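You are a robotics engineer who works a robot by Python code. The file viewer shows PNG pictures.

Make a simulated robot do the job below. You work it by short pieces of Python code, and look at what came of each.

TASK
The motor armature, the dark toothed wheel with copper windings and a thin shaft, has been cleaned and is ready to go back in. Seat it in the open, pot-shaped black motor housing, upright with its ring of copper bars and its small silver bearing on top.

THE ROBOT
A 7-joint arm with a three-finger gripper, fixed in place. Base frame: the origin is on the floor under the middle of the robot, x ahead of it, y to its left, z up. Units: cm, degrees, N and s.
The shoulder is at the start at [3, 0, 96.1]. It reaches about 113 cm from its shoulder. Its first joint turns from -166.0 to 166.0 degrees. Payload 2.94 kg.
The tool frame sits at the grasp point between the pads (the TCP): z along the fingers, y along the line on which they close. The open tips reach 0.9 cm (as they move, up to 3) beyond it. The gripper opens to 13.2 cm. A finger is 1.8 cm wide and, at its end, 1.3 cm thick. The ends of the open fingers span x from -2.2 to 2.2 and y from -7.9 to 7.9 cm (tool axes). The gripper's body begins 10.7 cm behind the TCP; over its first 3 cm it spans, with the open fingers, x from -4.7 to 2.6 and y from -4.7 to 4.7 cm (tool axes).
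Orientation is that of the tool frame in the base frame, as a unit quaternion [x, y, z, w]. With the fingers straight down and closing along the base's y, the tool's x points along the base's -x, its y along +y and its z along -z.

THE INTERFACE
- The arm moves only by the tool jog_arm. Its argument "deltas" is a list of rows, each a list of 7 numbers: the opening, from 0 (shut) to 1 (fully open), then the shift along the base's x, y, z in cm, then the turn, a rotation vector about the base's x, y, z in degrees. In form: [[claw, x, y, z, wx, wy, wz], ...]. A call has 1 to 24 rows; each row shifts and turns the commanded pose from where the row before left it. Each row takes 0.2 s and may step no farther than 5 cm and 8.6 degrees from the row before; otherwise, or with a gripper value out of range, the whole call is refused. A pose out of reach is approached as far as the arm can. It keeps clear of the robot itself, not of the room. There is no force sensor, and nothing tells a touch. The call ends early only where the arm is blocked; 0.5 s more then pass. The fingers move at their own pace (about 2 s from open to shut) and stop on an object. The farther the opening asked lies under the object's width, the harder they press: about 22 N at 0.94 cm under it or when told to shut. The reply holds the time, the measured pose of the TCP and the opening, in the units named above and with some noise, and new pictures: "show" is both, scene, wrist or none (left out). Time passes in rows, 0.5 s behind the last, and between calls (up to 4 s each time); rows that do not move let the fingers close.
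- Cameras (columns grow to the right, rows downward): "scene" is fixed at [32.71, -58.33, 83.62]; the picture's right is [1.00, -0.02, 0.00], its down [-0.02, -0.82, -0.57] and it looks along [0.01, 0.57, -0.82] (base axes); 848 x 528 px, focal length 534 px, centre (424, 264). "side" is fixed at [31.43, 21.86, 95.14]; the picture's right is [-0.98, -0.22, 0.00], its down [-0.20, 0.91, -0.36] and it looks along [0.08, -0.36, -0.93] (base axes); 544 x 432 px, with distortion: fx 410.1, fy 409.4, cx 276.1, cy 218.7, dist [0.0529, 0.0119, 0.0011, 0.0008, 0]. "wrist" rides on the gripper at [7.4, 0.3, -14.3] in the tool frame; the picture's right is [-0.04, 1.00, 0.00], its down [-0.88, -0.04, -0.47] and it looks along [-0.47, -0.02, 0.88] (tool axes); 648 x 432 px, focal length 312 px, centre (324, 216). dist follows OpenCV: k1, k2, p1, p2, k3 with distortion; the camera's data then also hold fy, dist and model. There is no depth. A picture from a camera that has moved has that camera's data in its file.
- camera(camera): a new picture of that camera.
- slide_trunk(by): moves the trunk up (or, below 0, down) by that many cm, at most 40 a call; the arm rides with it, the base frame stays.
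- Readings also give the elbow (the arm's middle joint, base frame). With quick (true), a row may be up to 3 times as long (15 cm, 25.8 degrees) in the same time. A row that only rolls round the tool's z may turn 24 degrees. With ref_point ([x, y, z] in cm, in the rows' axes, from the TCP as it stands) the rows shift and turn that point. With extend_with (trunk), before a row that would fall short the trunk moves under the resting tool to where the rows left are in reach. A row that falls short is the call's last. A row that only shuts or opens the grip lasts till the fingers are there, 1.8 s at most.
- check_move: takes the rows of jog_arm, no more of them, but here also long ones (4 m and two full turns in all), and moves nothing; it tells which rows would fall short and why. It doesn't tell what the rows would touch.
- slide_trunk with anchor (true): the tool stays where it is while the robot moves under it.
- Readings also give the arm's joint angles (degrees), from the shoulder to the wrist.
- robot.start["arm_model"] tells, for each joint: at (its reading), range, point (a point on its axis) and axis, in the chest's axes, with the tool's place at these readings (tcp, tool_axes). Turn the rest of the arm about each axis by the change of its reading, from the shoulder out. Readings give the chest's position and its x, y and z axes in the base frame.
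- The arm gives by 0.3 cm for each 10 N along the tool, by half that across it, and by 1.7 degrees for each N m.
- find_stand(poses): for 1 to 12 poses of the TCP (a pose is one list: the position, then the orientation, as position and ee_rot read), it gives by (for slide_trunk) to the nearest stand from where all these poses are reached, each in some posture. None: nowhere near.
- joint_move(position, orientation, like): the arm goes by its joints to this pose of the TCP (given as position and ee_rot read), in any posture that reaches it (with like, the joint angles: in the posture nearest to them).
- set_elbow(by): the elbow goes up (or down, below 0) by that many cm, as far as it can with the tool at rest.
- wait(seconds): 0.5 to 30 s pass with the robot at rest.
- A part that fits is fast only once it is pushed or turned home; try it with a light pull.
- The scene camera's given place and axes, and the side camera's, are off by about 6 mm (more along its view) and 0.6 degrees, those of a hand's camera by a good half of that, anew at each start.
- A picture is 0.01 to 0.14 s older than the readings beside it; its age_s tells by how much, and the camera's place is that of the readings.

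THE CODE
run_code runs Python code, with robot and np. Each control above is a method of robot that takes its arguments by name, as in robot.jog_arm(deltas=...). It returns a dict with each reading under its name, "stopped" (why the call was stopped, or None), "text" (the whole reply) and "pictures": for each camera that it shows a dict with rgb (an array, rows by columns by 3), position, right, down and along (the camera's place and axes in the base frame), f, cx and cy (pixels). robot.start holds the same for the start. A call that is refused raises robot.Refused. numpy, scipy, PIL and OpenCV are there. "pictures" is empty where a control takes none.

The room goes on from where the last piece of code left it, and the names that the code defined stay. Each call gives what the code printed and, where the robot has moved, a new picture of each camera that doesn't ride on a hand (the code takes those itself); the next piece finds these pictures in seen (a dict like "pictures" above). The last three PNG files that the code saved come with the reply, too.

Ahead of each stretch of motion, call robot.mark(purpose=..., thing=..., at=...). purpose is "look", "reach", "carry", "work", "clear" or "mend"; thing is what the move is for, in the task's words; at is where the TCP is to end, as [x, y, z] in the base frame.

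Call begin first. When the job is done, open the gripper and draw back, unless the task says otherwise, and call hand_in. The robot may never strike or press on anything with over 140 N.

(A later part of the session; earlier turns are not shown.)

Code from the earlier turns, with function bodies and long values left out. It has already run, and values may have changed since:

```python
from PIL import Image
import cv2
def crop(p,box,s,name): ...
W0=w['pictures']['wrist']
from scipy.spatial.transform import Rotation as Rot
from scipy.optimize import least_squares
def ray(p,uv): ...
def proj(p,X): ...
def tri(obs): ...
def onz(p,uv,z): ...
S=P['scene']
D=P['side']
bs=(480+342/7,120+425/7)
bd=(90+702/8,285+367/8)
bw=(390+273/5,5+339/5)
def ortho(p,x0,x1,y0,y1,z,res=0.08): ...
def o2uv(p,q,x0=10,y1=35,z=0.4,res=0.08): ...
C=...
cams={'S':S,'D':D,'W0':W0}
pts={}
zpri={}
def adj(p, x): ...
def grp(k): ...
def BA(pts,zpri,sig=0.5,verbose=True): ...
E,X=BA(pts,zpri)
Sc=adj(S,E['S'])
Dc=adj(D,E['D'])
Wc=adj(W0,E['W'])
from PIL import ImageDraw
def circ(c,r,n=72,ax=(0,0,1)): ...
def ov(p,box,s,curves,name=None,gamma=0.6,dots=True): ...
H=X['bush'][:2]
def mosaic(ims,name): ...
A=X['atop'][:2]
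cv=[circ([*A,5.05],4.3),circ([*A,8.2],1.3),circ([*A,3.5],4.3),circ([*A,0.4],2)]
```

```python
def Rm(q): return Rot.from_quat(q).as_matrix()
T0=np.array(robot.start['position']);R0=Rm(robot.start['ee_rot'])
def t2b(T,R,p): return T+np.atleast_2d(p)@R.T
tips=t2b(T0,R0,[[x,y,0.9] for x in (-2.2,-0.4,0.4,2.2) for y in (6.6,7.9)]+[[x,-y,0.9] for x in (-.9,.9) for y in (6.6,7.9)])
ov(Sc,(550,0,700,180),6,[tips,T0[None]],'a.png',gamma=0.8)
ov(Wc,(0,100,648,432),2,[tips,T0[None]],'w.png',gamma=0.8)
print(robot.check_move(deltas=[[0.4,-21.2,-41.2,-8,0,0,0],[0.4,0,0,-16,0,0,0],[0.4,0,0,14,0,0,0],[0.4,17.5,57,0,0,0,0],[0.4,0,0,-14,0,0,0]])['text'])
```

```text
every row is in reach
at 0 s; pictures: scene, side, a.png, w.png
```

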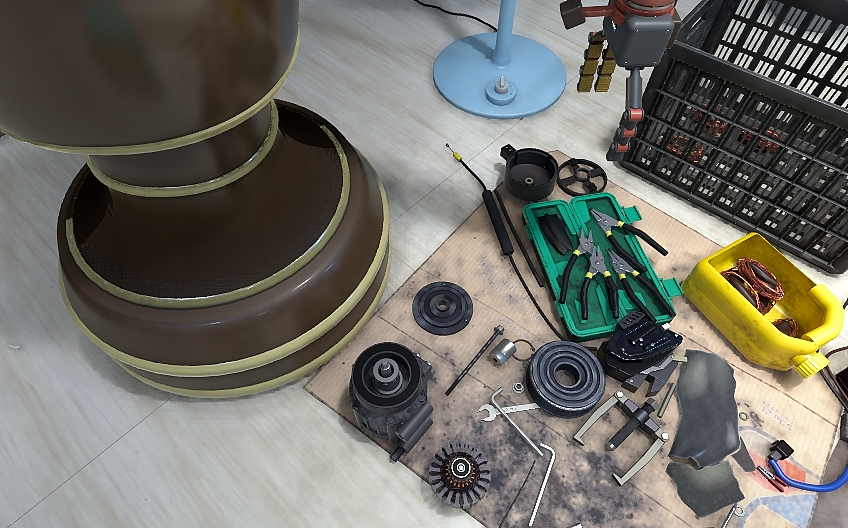

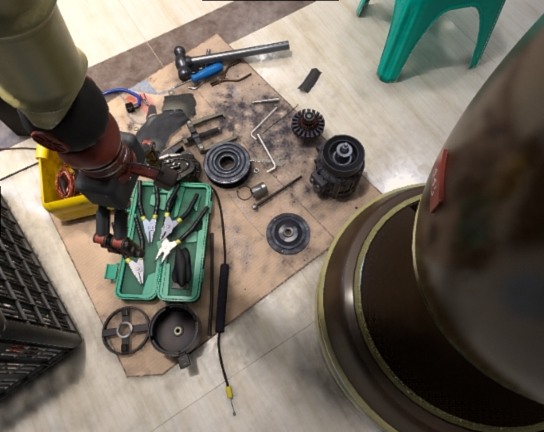

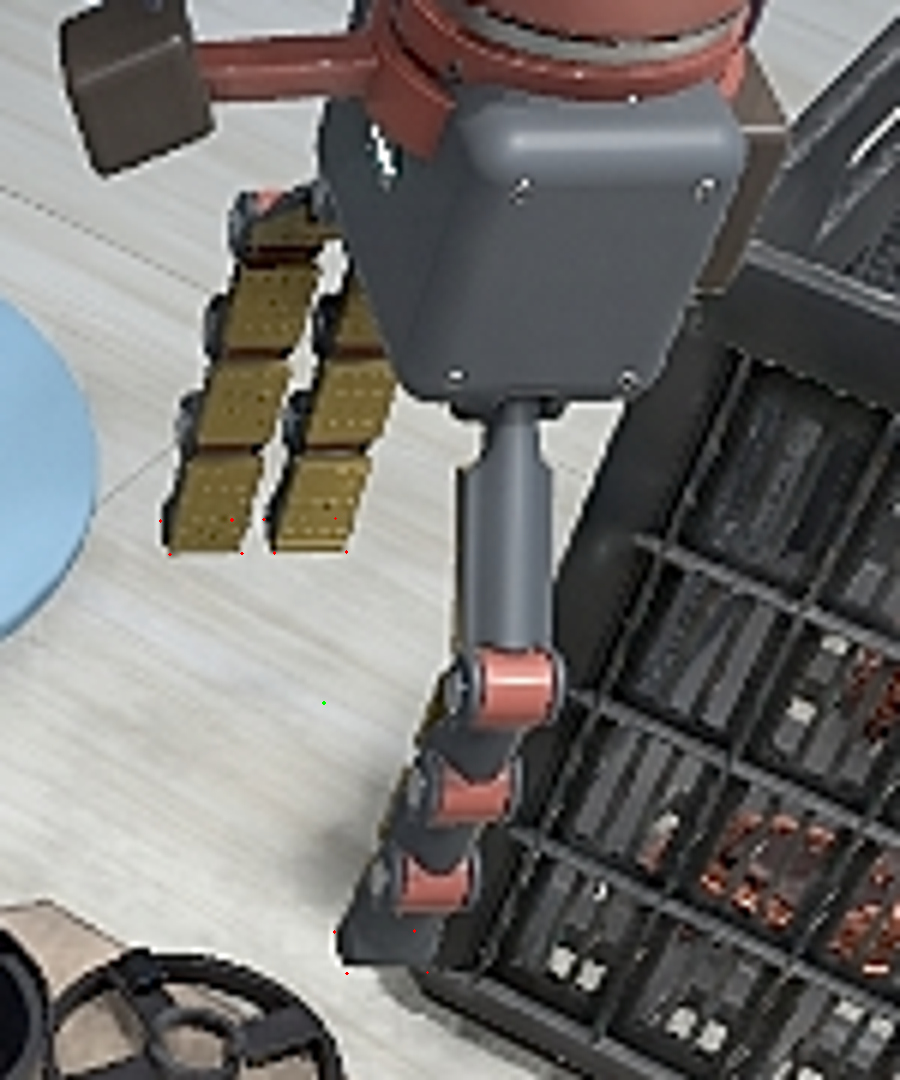

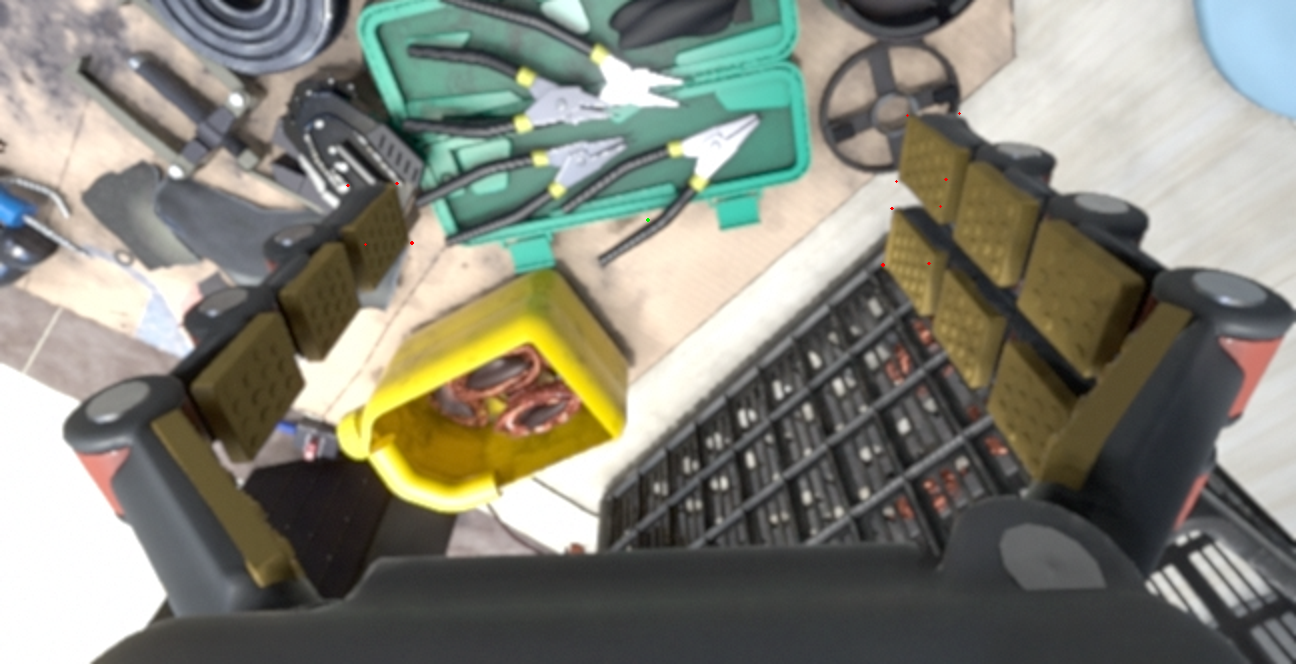

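```python
from scipy.interpolate import CubicSpline
def bez(ctrl,n=400):
    c=np.array(ctrl,float);t=np.linspace(0,1,n)[:,None,None]
    p=np.repeat(c[None],n,0)
    while p.shape[1]>1: p=p[:,:-1]*(1-t)+p[:,1:]*t
    return p[:,0]
def rows_along(path,n,g0,g1,rot=(0,0,0),ramp=0.25):
    s=np.r_[0,np.cumsum(np.linalg.norm(np.diff(path,axis=0),axis=1))]
    t=(np.arange(n)+.5)/n
    v=np.sin(np.minimum(1,np.minimum(t,1-t)/ramp)*np.pi/2)
    u=np.r_[0,np.cumsum(v)]/v.sum()
    Pp=np.c_[[np.interp(u*s[-1],s,path[:,i]) for i in range(3)]].T
    d=np.diff(Pp,axis=0);du=np.diff(u)
    gs=g0+(g1-g0)*np.minimum(1,u[1:]/0.75)
    return [[float(gs[i]),*map(float,d[i]),*map(float,np.array(rot)*du[i])] for i in range(n)]
def st(r): print({k:r[k] for k in ('stopped','clock','position','ee_rot','grip_width','joint angles','chest position')})
tgt=np.array([37.5,-40.4,17.5])
path=bez([T0,[48,-20,31],[37.5,-40.4,27],tgt])
rows=rows_along(path,15,1.0,0.36)
print(np.array(rows))
robot.mark(purpose='reach',thing='motor armature',at=[37.5,-40.4,9.3])
r=robot.jog_arm(deltas=rows,show='wrist'); st(r)
W1=robot.camera(camera='wrist'); r1=W1; W1=W1['pictures']['wrist']
print(r1.keys())
Image.fromarray(W1['rgb']).resize((1296,864),Image.BICUBIC).save('w.png')
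```

```text
[[ 0.986 -0.396 -0.768 -0.062  0.     0.     0.   ]
 [ 0.945 -1.12  -2.169 -0.188  0.     0.     0.   ]
 [ 0.885 -1.648 -3.194 -0.312  0.     0.     0.   ]
 [ 0.816 -1.89  -3.663 -0.416  0.     0.     0.   ]
 [ 0.747 -1.896 -3.676 -0.491  0.     0.     0.   ]
 [ 0.677 -1.89  -3.667 -0.577  0.     0.     0.   ]
 [ 0.608 -1.883 -3.653 -0.682  0.     0.     0.   ]
 [ 0.539 -1.871 -3.631 -0.813  0.     0.     0.   ]
 [ 0.469 -1.854 -3.598 -0.983  0.     0.     0.   ]
 [ 0.4   -1.824 -3.541 -1.217  0.     0.     0.   ]
 [ 0.36  -1.767 -3.431 -1.562  0.     0.     0.   ]
 [ 0.36  -1.629 -3.163 -2.109  0.     0.     0.   ]
 [ 0.36  -1.131 -2.197 -2.601  0.     0.     0.   ]
 [ 0.36  -0.392 -0.762 -2.276  0.     0.     0.   ]
 [ 0.36  -0.03  -0.058 -0.863  0.     0.     0.   ]]
{'stopped': None, 'clock': 4.2, 'position': [37.5, -40.41, 17.62], 'ee_rot': [0.0, 1.0, 0.0, -0.002], 'grip_width': 4.75, 'joint angles': [49.5, 98.5, 0.7, 73.3, -0.1, 7.3, -49.4], 'chest position': [0.42, -0.38, 96.1]}
dict_keys(['stopped', 'text', 'taken', 'pictures'])
at 4 s; pictures: scene, side, w.png
```

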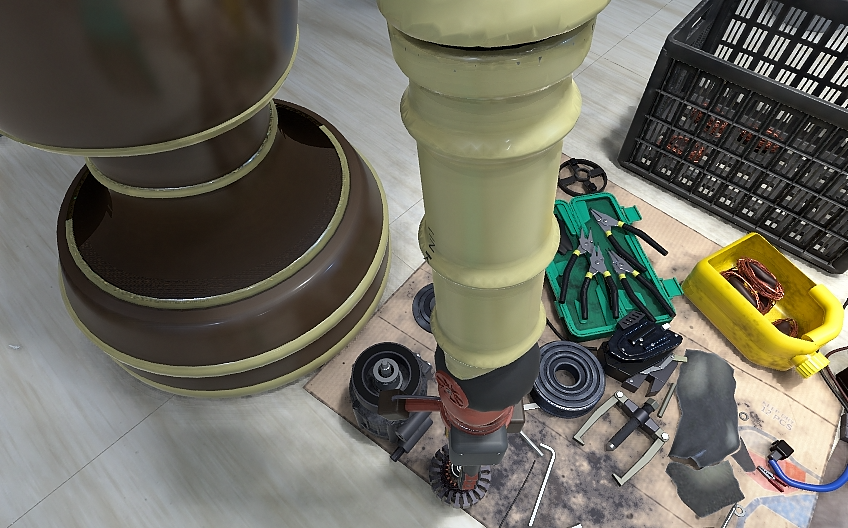

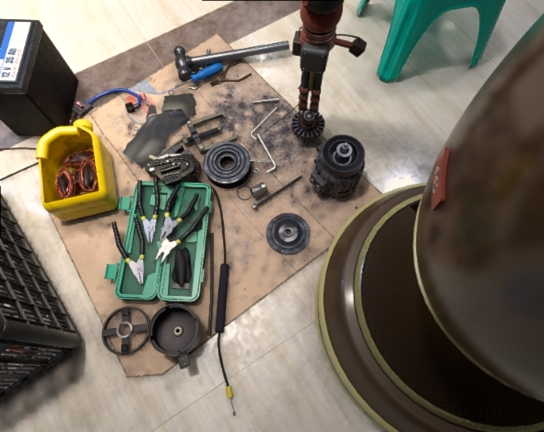

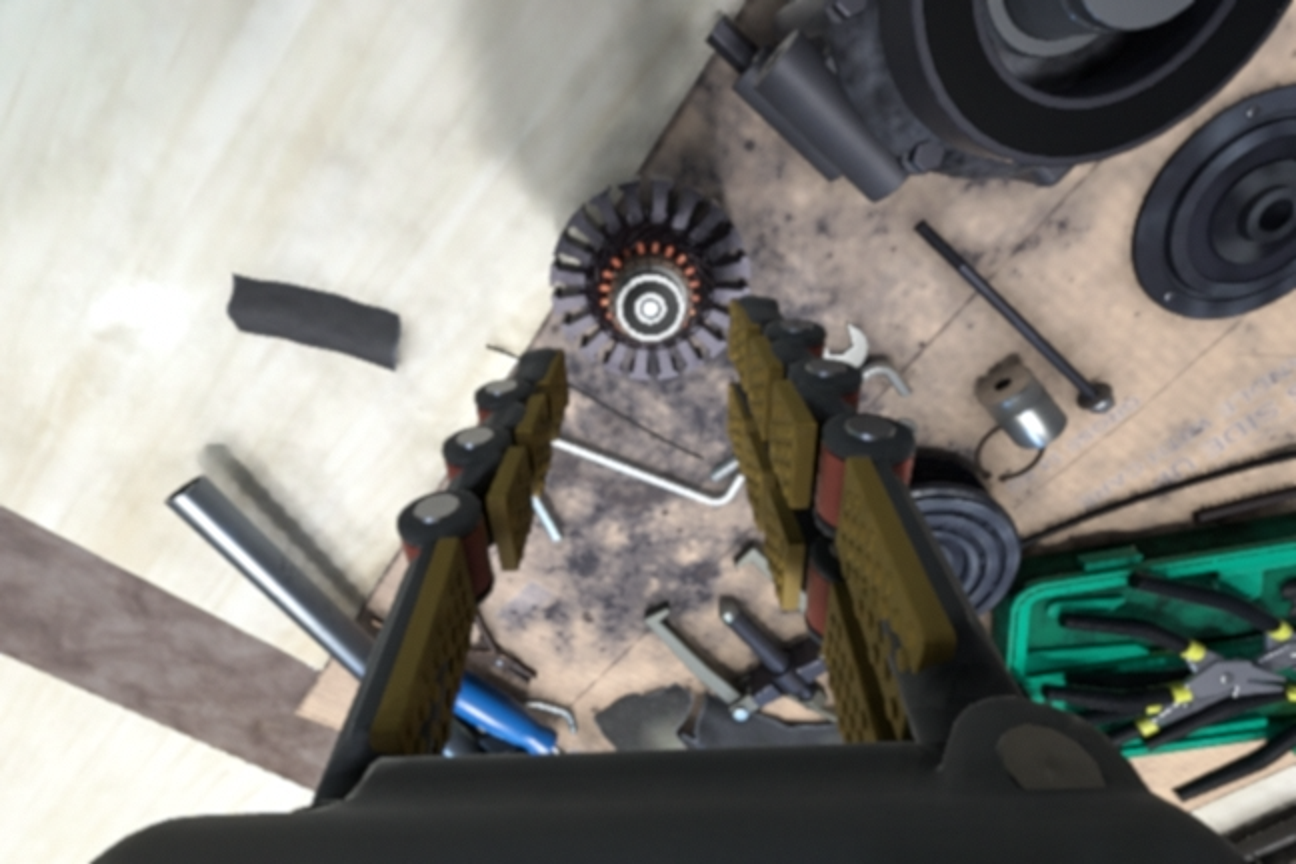

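```python
def multi(cam,n=6):
    ps=[robot.camera(camera=cam)['pictures'][cam] for _ in range(n)]
    q=dict(ps[0]); q['rgb']=np.mean([p['rgb'] for p in ps],0).round().astype(np.uint8)
    for k in ('position','right','down','along'): q[k]=np.mean([p[k] for p in ps],0)
    print(cam,'pos sd',np.std([p['position'] for p in ps],0),np.std([p['along'] for p in ps],0))
    return q
W1=multi('wrist');D1=multi('side');S1=multi('scene')
W1c=adj(W1,E['W'])
T1=np.array(r['position']);R1=Rm(r['ee_rot'])
cv=[circ([*A,5.2],4.3),circ([*A,8.3],1.3)]
tips=t2b(T1,R1,[[x,y,2.9] for x in (-2.2,-0.4,0.4,2.2) for y in (2.375,)]+[[x,-2.375,2.9] for x in (-.9,.9)])
ov(W1c,(260,75,400,215),7,cv+[tips],'w.png',gamma=0.75)
ov(adj(D1,E['D']),(280,30,350,150),8,cv+[tips],'b.png',gamma=0.75)
Image.fromarray(ortho(W1c,10,95,-55,35,0.4)).save('a.png')
```

```text
wrist pos sd [0. 0. 0.] [0. 0. 0.]
side pos sd [0. 0. 0.] [0. 0. 0.]
scene pos sd [0. 0. 0.] [0. 0. 0.]
at 4 s; pictures: w.png, b.png, a.png
```

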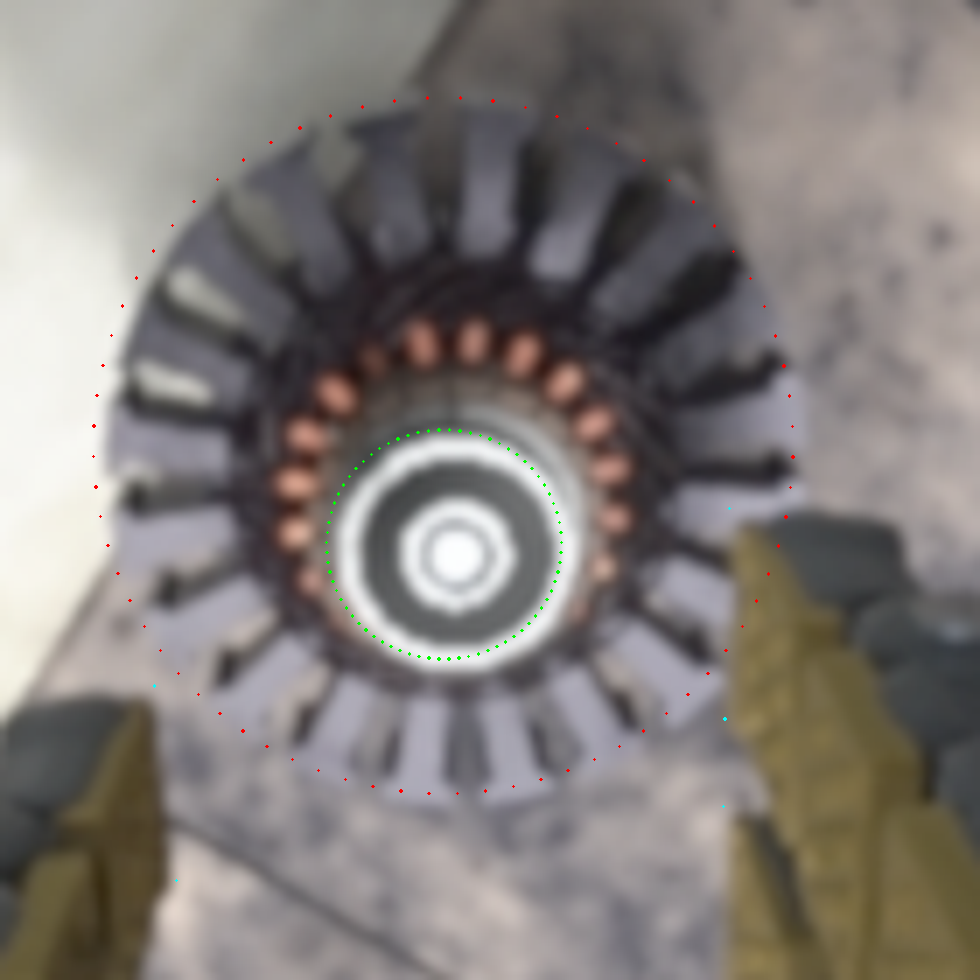

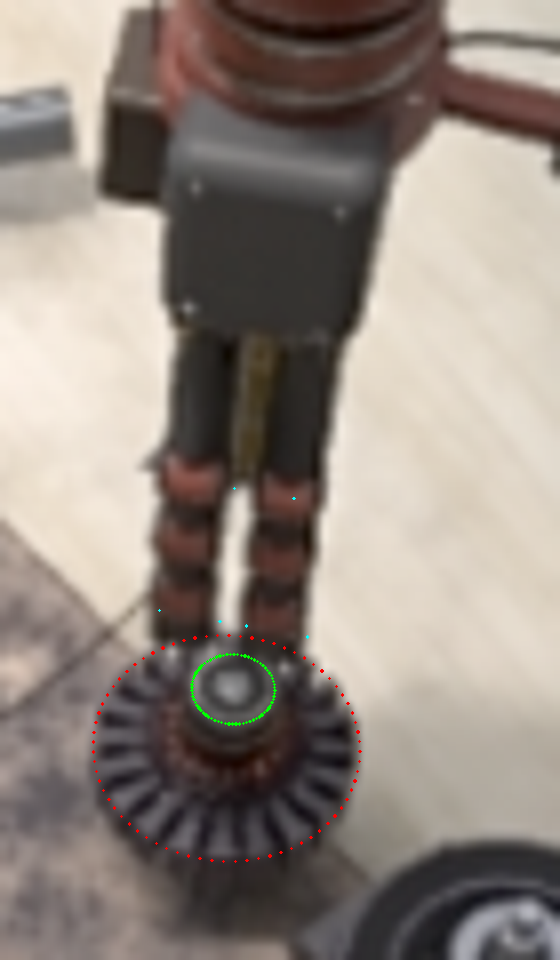

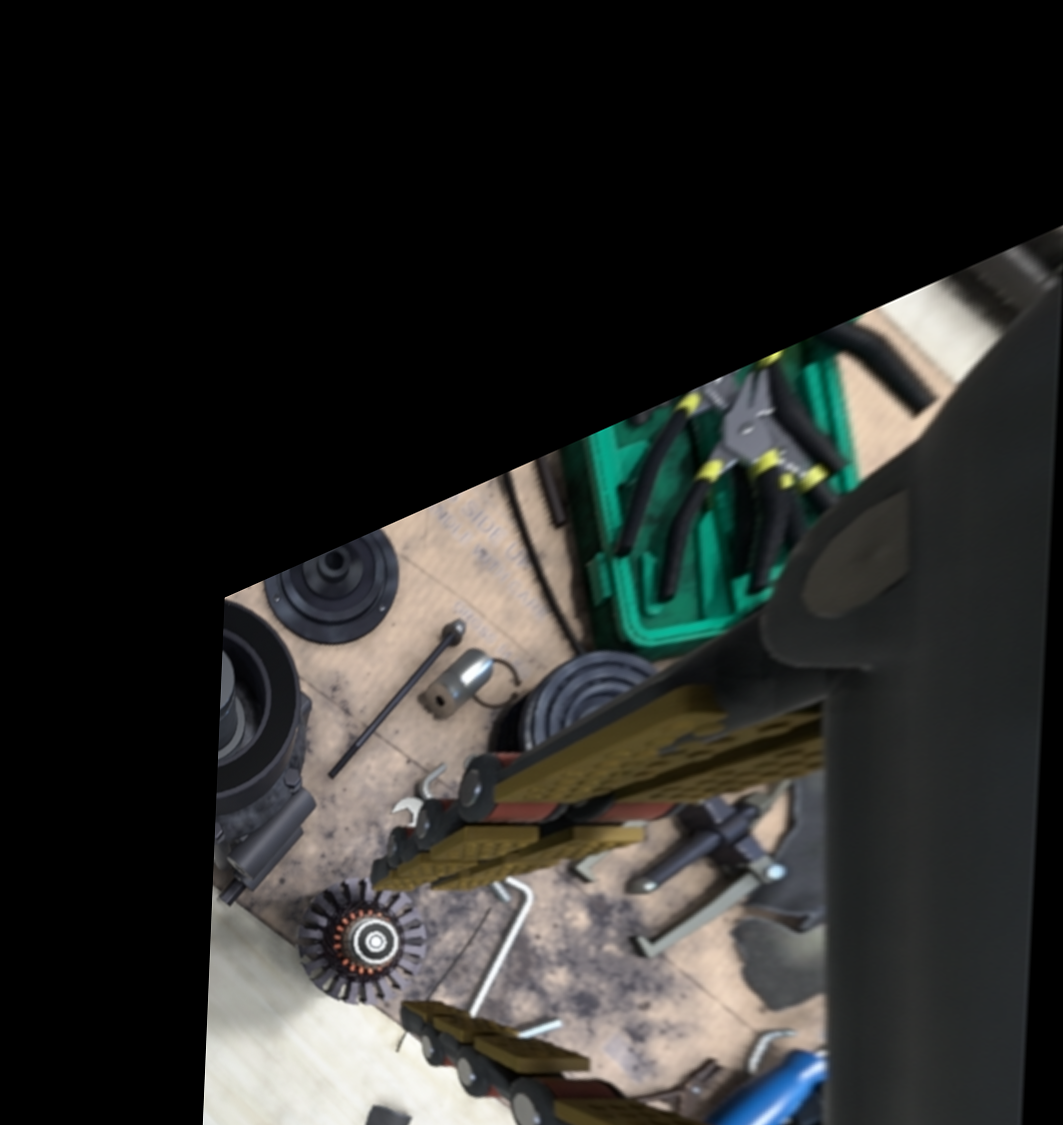

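```python
mosaic([ov(W1,(180,160,300,300),6,[],gamma=0.7),ov(W1,(350,130,470,270),6,[],gamma=0.7)],'a.png')
mosaic([ov(W0,(20,175,220,335),4,[],gamma=0.7),ov(W0,(430,140,648,300),4,[],gamma=0.7)],'b.png')
```

```text
at 4 s; pictures: a.png, b.png
```

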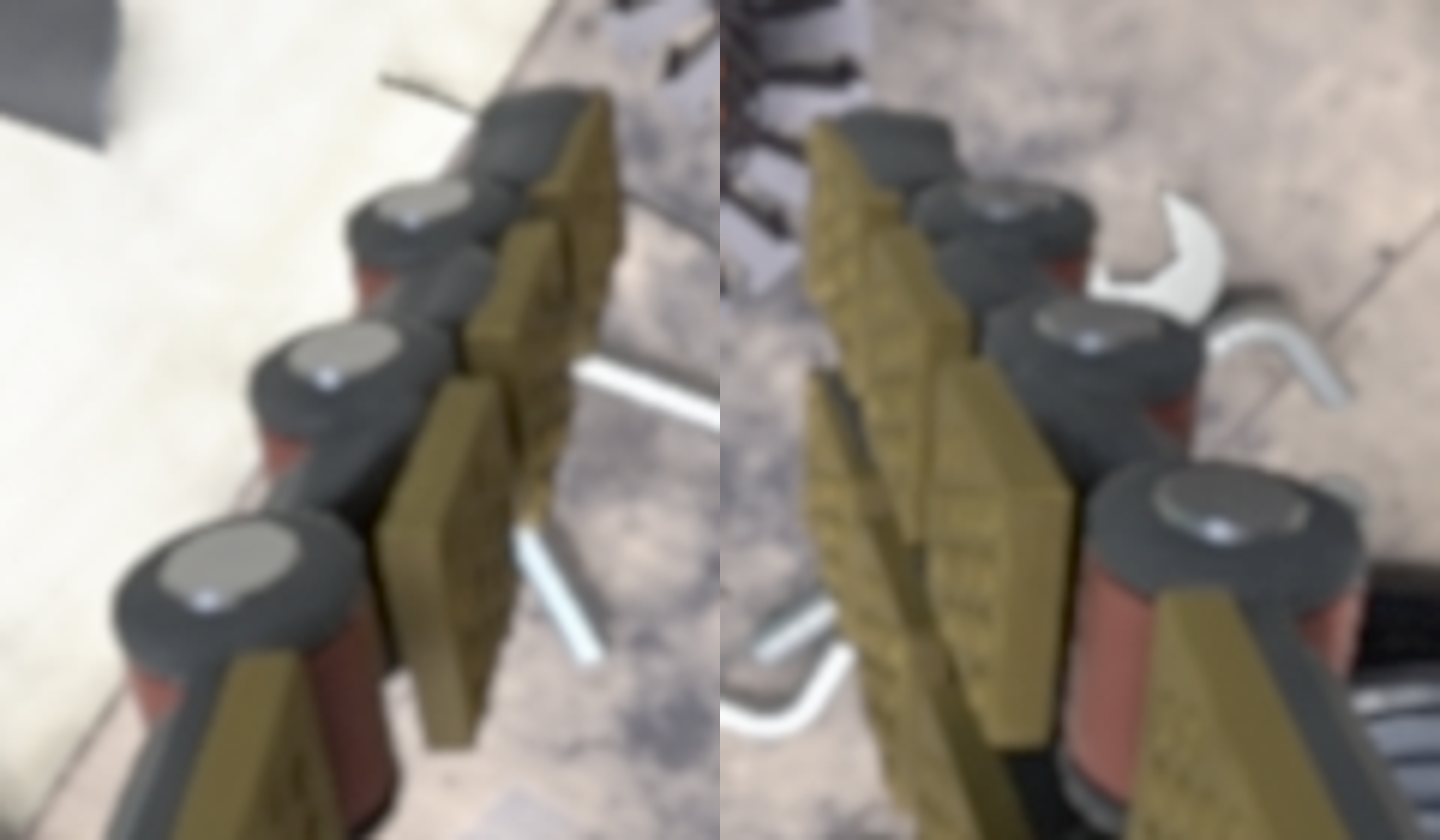

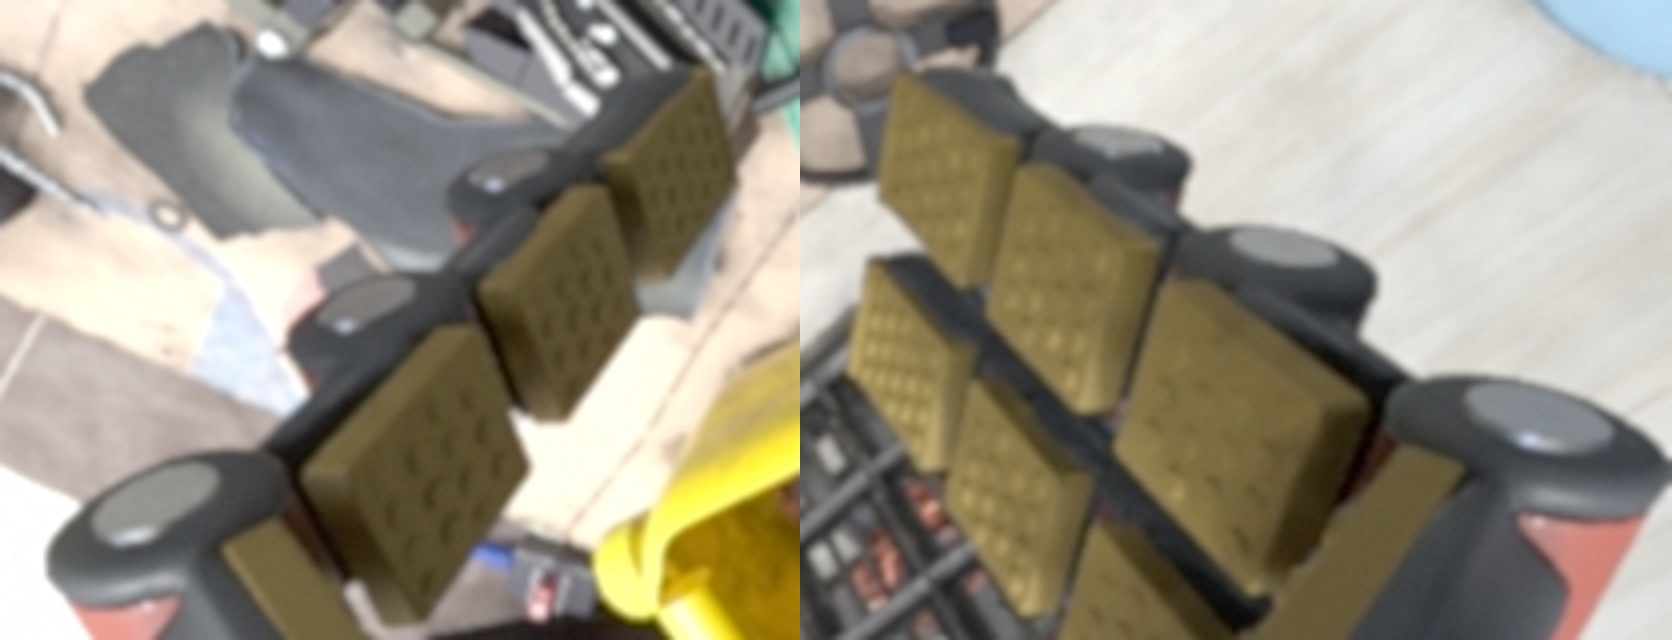

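```python
def totool(p,T,R):
    q=dict(p);q['position']=R.T@(p['position']-T)
    for k in ('right','down','along'): q[k]=R.T@p[k]
    return q
WT0=totool(W0,T0,R0);WT1=totool(W1,T1,R1)
for q in (WT0,WT1): print(q['position'],q['right'],q['down'],q['along'])
WT=dict(WT0)
for k in ('position','right','down','along'): WT[k]=(WT0[k]+WT1[k])/2
L1=lambda x,y:(180+x/6,160+y/6); R1_=lambda x,y:(350+(x-720)/6,130+y/6)
L0=lambda x,y:(20+x/4,175+y/4); R0_=lambda x,y:(430+(x-800)/4,140+y/4)
capsL0=[L0(510,168),L0(366,301),L0(155,501)];capsL1=[L1(425,200),L1(346,346),L1(229,559)]
capsR0=[R0_(1118,140),R0_(1284,247),R0_(1540,416)];capsR1=[R1_(1005,192),R1_(1098,319),R1_(1230,501)]
def fing_res(Wt,x):
    # x: dz, capdx, capy, z0,z1,z2, tipz0, halfw
    dz,cdx,cy,z0,z1,z2,tz,hw=x; r=[]
    for h,d,cl,cr in ((6.59,0,capsL0,capsR0),(2.375,dz,capsL1,capsR1)):
        for z,a,b in zip((z0,z1,z2),cl,cr):
            r+=list(proj(Wt,[cdx,-h-cy,z+d])[0]-a)+list(proj(Wt,[1.3+cdx,h+cy,z+d])[0]-b)
    for p_,uv in (([hw,-6.59,tz],L0(707,66)),([-hw,-6.59,tz],L0(735,183)),([1.3+hw,6.59,tz],R0_(897,74)),([1.3-hw,6.59,tz],R0_(878,190)),([-1.3+hw,6.59,tz],R0_(868,262)),([-1.3-hw,6.59,tz],R0_(847,370)),
                  ([hw,-2.375,tz+dz],L1(607,92)),([1.3+hw,2.375,tz+dz],R1_(808,125)),([-1.3+hw,2.375,tz+dz],R1_(808,370))):
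        r+=list(proj(Wt,p_)[0]-uv)
    return np.r_[np.array(r)/0.6,(tz-0.9)/0.07,(hw-0.9)/0.05]
def f(x): return np.r_[fing_res(adj(WT,x[:6]),x[6:]),x[:6]/np.array([.22,.22,.35,.22,.22,.22])]
s=least_squares(f,np.r_[np.zeros(6),2,1.1,1.,-1,-3,-6,0.9,0.9]);print(s.x,np.sqrt(np.mean(s.fun**2)));print(s.fun)
xf=s.x[6:]
```

```text
[  7.398   0.252 -14.036] [-0.042  0.999 -0.002] [-0.878 -0.038 -0.477] [-0.477 -0.019  0.879]
[  7.316   0.29  -14.081] [-0.043  0.999 -0.001] [-0.877 -0.038 -0.478] [-0.478 -0.02   0.878]
[-0.058  0.183  0.044  0.427  0.296  0.045  2.145  0.879  1.36  -1.649
 -4.342 -7.019  0.907  0.826] 1.1430357403808096
[-0.873 -1.748  0.327 -1.089 -0.076 -0.665 -0.363 -0.013 -0.895  0.686
 -1.013  0.259 -1.555 -0.746  2.363  0.439 -0.662  0.787  0.351  0.136
  2.029  1.216 -1.897  0.114  0.812  2.131  0.806 -0.517  0.603 -0.388
  0.28   2.369  0.068 -0.486  1.713 -1.436  1.846 -0.682 -0.214 -2.113
 -1.691  0.862  0.104 -1.473 -0.263  0.833  0.127  1.939  1.344  0.204]
at 4 s; pictures: none, as the robot has not moved
```

```python
cams['W1']=W1
def gray(a): return cv2.cvtColor(a,cv2.COLOR_RGB2GRAY).astype(np.float32)
def valid(p,x0,x1,y0,y1,z,res):
    q=dict(p);q['rgb']=np.full_like(p['rgb'],255)
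    return ortho(q,x0,x1,y0,y1,z,res)[...,0]>250
def automatch(ref,others,cc,x0=15,x1=95,y0=-62,y1=35,z=0.35,res=0.1,hw=14,sr=8,thr=0.88):
    O={k:cv2.GaussianBlur(gray(ortho(cc[k],x0,x1,y0,y1,z,res)),(0,0),{'S':2.2,'D':0.8,'W':1.5}[k[0]]) for k in [ref]+others}
    V={k:valid(cc[k],x0,x1,y0,y1,z,res) for k in O}
    cs=cv2.goodFeaturesToTrack(O[ref],600,0.002,14,blockSize=11)[:,0].astype(int)
    out=[]
    for x,y in cs:
        m=hw+sr
        if x<m or y<m or x>=O[ref].shape[1]-m or y>=O[ref].shape[0]-m: continue
        if not V[ref][y-hw:y+hw+1,x-hw:x+hw+1].all(): continue
        t=O[ref][y-hw:y+hw+1,x-hw:x+hw+1]
        ob=[(ref,proj(cc[ref],[x0+x*res,y1-y*res,z])[0])]
        for k in others:
            if not V[k][y-m:y+m+1,x-m:x+m+1].all(): continue
            c=cv2.matchTemplate(O[k][y-m:y+m+1,x-m:x+m+1],t,cv2.TM_CCOEFF_NORMED)
            j,i=np.unravel_index(c.argmax(),c.shape)
            if c[j,i]<thr or min(i,j)<1 or max(i,j)>2*sr-1: continue
            p3=c[j-1:j+2,i-1:i+2]
            g=np.array([p3[1,2]-p3[1,0],p3[2,1]-p3[0,1]])/2
            Hs=np.array([[p3[1,2]+p3[1,0]-2*p3[1,1],(p3[2,2]+p3[0,0]-p3[0,2]-p3[2,0])/4],[0,p3[2,1]+p3[0,1]-2*p3[1,1]]]);Hs[1,0]=Hs[0,1]
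            ev=np.linalg.eigvalsh(-Hs)
            if ev[0]<0.004 or ev[0]<0.2*ev[1]: continue
            d=-np.linalg.solve(Hs,g)
            ob.append((k,proj(cc[k],[x0+(x+i-sr+d[0])*res,y1-(y+j-sr+d[1])*res,z])[0]))
        if len(ob)>1: out.append(ob)
    return out
cc={k:adj(cams[k],E[k[0]]) for k in cams}
M=automatch('S',['D','W0','W1'],cc)
print(len(M),{k:sum(any(a==k for a,_ in m) for m in M) for k in cams})
from scipy.sparse import lil_matrix
def BA2(pts,zpri,sig=0.4):
    names=list(pts);G=['S','D','W'];Ws=[k for k in cams if k[0]=='W']
    X0=np.array([tri([(cc[k],uv) for k,uv in pts[n]])[0] for n in names])
    pri=np.r_[.4,.4,.7,.4,.4,.4,.4,.4,.7,.4,.4,.4,.22,.22,.35,.22,.22,.22]
    nW=len(Ws);n0=19+6*nW+8
    idx={k:[(i,uv) for i,n in enumerate(names) for a,uv in pts[n] if a==k] for k in cams}
    zi=[i for i,n in enumerate(names) if n in zpri];zv=np.array([zpri[names[i]] for i in zi])
    def camsof(x):
        cs={k:adj(cams[k],x[6*G.index(k[0]):][:6]) for k in cams}
        for j,k in enumerate(Ws): cs[k]=adj(cs[k],x[19+6*j:25+6*j])
        return cs
    def f(x):
        cs=camsof(x);X=x[n0:].reshape(-1,3);r=[]
        for k in cams:
            if idx[k]: r.append(((proj(cs[k],X[[i for i,_ in idx[k]]])-np.array([u for _,u in idx[k]]))/sig).ravel())
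        r.append((X[zi,2]-zv-x[18])/0.15)
        r.append(x[:18]/pri);r.append([x[18]/0.2]);r.append(x[19:19+6*nW]/np.tile([.05,.05,.05,.1,.1,.1],nW))
        r.append(fing_res(adj(WT,x[12:18]),x[n0-8:n0])/1.5)
        return np.concatenate(r)
    s=least_squares(f,np.r_[E['S'],E['D'],E['W'],0,np.zeros(6*nW),xf,X0.ravel()],loss='soft_l1',f_scale=1.5,max_nfev=30)
    print(s.x[:18].reshape(3,6),s.x[18],s.x[19:19+6*nW].reshape(-1,6),s.x[n0-8:n0],'rms',np.sqrt(np.mean(s.fun**2)))
    return camsof(s.x),dict(zip(names,s.x[n0:].reshape(-1,3))),s.x
pts2={k:list(v) for k,v in pts.items()};zp2=dict(zpri)
pts2['atop'].append(('W1',(260+456/7,75+555/7)))
pts2['acore'].append(('W1',(260+457/7,75+455/7)))
for i,m in enumerate(M): pts2['m%d'%i]=m
cs2,X2,xx=BA2(pts2,zp2)
for n in ('bush','atop','acore'): print(n,X2[n])
print(np.sort([X2[n][2] for n in X2 if n[0]=='m']))
```

```text
95 {'S': 95, 'D': 80, 'W0': 35, 'W1': 47}
[[-0.25  -0.103  0.833 -0.695 -0.255  0.019]
 [-0.301 -0.295  0.391 -0.065 -0.15   0.019]
 [-0.064  0.078 -0.017 -0.     0.319  0.059]] -0.17396923460300404 [[ 0.004 -0.003 -0.001 -0.02  -0.022  0.027]
 [-0.004  0.007 -0.01  -0.061  0.052 -0.014]] [ 2.116  0.946  1.341 -1.749 -4.416 -7.074  0.858  0.832] rms 0.7008793586708773
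bush [54.979 16.586  2.76 ]
atop [ 37.537 -40.234   8.425]
acore [ 37.484 -40.222   4.599]
[-0.147 -0.079 -0.009  0.01   0.03   0.105  0.128  0.129  0.164  0.174
  0.178  0.19   0.19   0.193  0.194  0.198  0.2    0.2    0.2    0.208
  0.211  0.214  0.214  0.217  0.22   0.221  0.224  0.224  0.224  0.225
  0.227  0.229  0.23   0.232  0.232  0.233  0.235  0.235  0.236  0.236
  0.238  0.239  0.239  0.242  0.244  0.246  0.247  0.248  0.248  0.248
  0.249  0.249  0.25   0.251  0.251  0.251  0.254  0.259  0.267  0.27
  0.272  0.277  0.278  0.279  0.282  0.287  0.291  0.304  0.309  0.326
  0.339  0.353  0.379  0.385  0.412  0.423  0.429  0.454  0.507  0.525
  0.558  0.562  0.649  0.73   0.82   0.865  0.865  0.87   0.954  0.979
  1.     1.073  1.196  1.699  1.851]
at 4 s; pictures: none, as the robot has not moved
```

```python
cc=cs2
A=X2['atop'][:2]
# riser (copper tang) centres in W1 and S
rW=[(422,345),(474,342),(523,355),(566,383),(596,424),(611,469),(615,518),(603,567),(336,394),(305,435),(295,484),(296,533),(310,579)]
rW=[(260+x/7,75+y/7) for x,y in rW]
rS=[(350,430),(350,483),(368,529),(396,570),(437,599),(482,612),(530,610),(573,594),(611,563),(632,523),(644,477),(644,424),(632,378)]
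rS=[(415+x/11,430+y/11) for x,y in rS]
def fitring(obs,x0):
    def f(x): return np.concatenate([[np.linalg.norm(onz(p,uv,x[2])[:2]-x[:2])-x[3] for uv in U] for p,U in obs])
    s=least_squares(f,x0);return s.x,np.std(s.fun)
print('risers',fitring([(cc['W1'],rW),(cc['S'],rS)],[*A,6,1.9]))
cv=[circ([*A,5.05],4.27),circ([*A,8.4],1.33),circ([*A,7.6],1.33),circ([*A,7.3],1.6),circ([*A,6.0],1.6)]
ov(cc['W1'],(290,110,360,185),13,cv,'w.png',gamma=0.7)
ov(cc['S'],(440,448,482,492),22,cv,'a.png',gamma=0.7)
Dm=dict(cc['D']);Dm['rgb']=D1['rgb']
ov(Dm,(285,100,332,152),20,cv,'b.png',gamma=0.6)
```

```text
risers (array([ 37.488, -40.245,   6.718,   1.882]), np.float64(0.023600084532231183))
at 4 s; pictures: w.png, a.png, b.png
```

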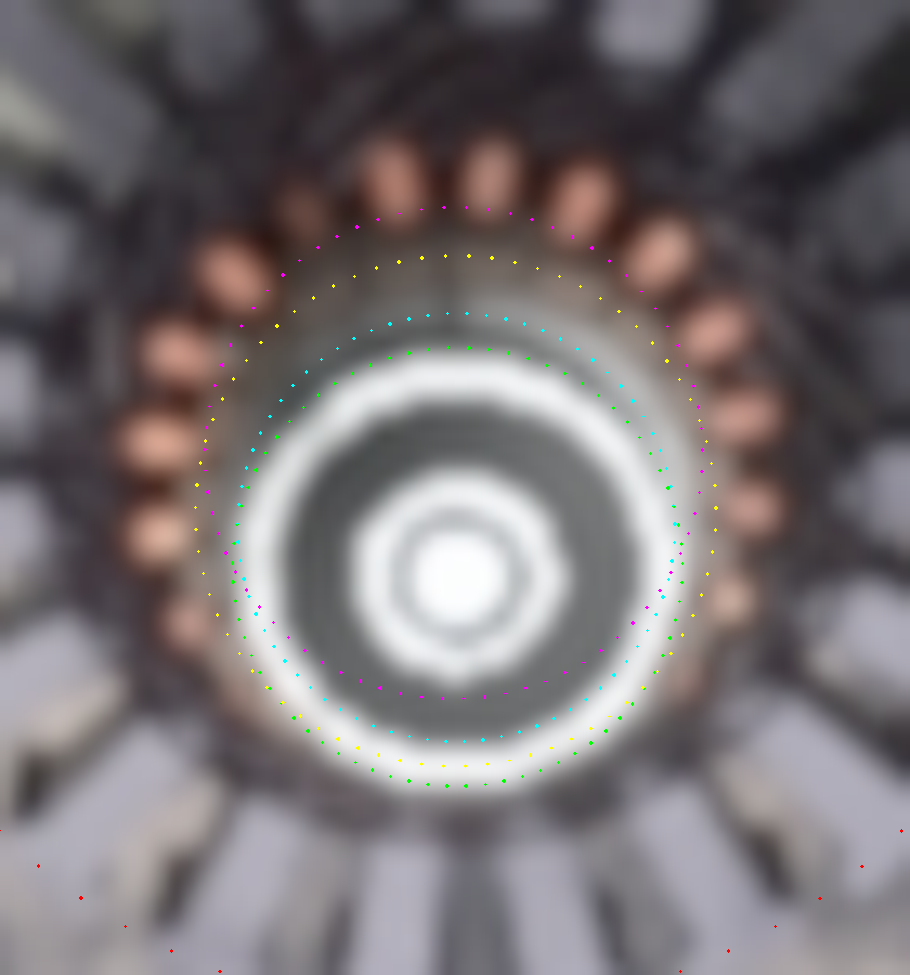

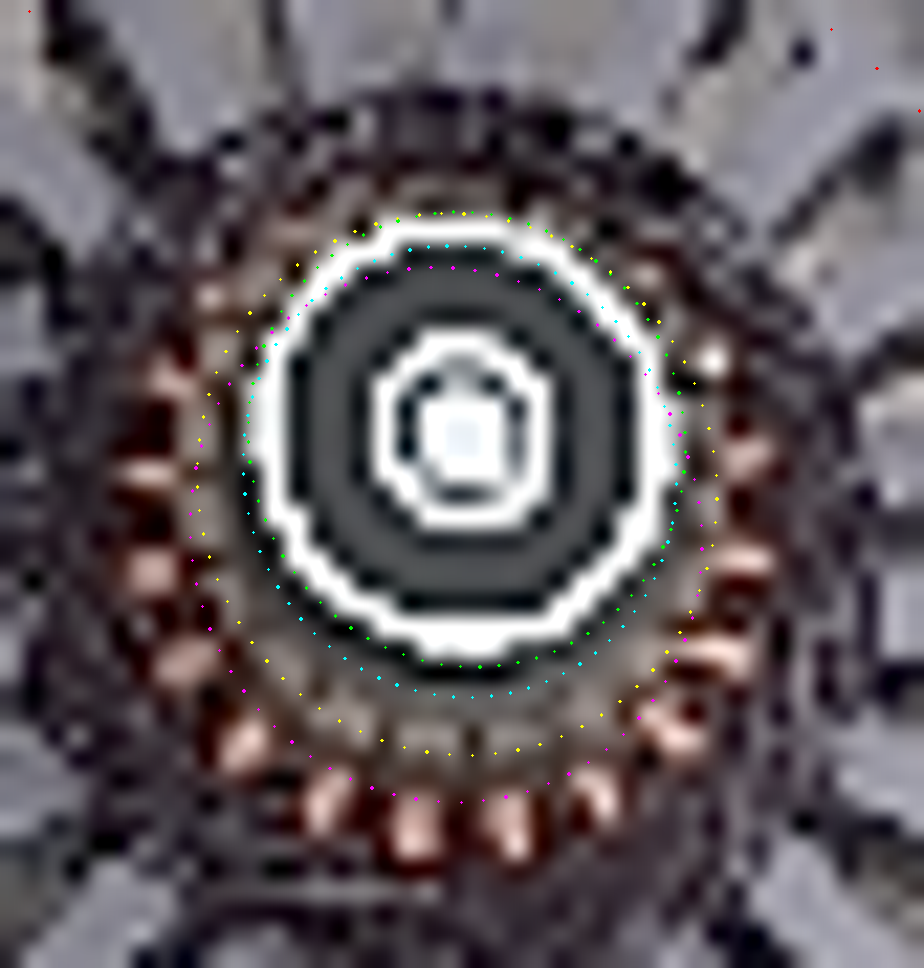

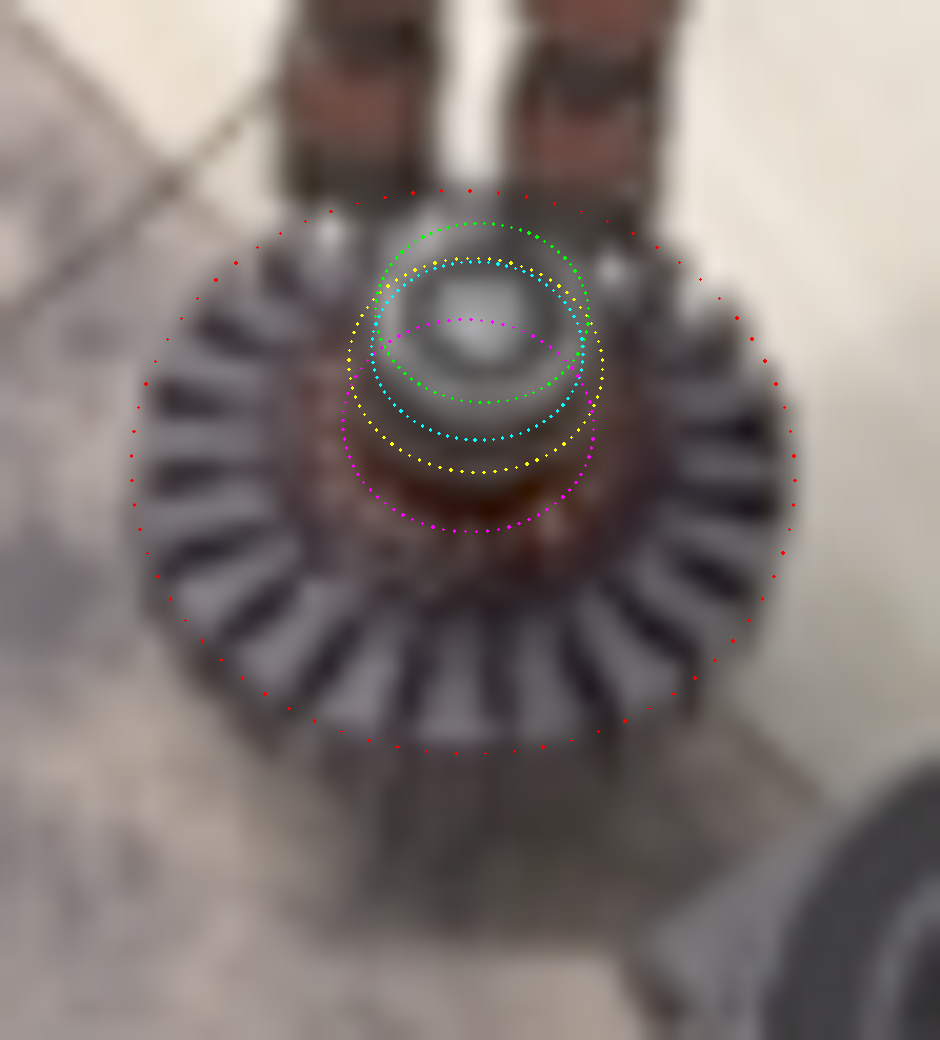

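```python
path=bez([[0,0,0],[0.02,0.17,-3],[0.02,0.17,-7.7]])
rows=rows_along(path,6,0.36,0.36,ramp=0.45)
r=robot.jog_arm(deltas=rows); st(r)
T2=np.array(r['position']);R2=Rm(r['ee_rot'])
W2=multi('wrist',4);D2=multi('side',4)
print(totool(W2,T2,R2)['position'],W2['position'],W1['position'])
W2c=adj(W2,xx[12:18])
cv=[circ([*A,5.05],4.27),circ([*A,8.4],1.33),circ([*A,6.6],1.88),circ([*A,7.4],1.6)]
ov(W2c,(230,90,420,270),5,cv,'w.png',gamma=0.7)
Dm=dict(cc['D']);Dm['rgb']=D2['rgb']
ov(Dm,(280,80,340,152),14,cv,'b.png',gamma=0.6)
```

```text
{'stopped': None, 'clock': 5.9, 'position': [37.45, -40.24, 9.83], 'ee_rot': [0.0, 1.0, 0.0, -0.001], 'grip_width': 4.75, 'joint angles': [49.4, 110.8, -0.9, 58.6, 0.0, 11.4, -49.4], 'chest position': [0.41, -0.37, 96.11]}
wrist pos sd [0. 0. 0.] [0. 0. 0.]
side pos sd [0. 0. 0.] [0. 0. 0.]
[  7.358   0.43  -14.205] [ 30.12 -39.81  24.05] [ 30.24 -40.12  31.73]
at 6 s; pictures: scene, side, w.png, b.png
```

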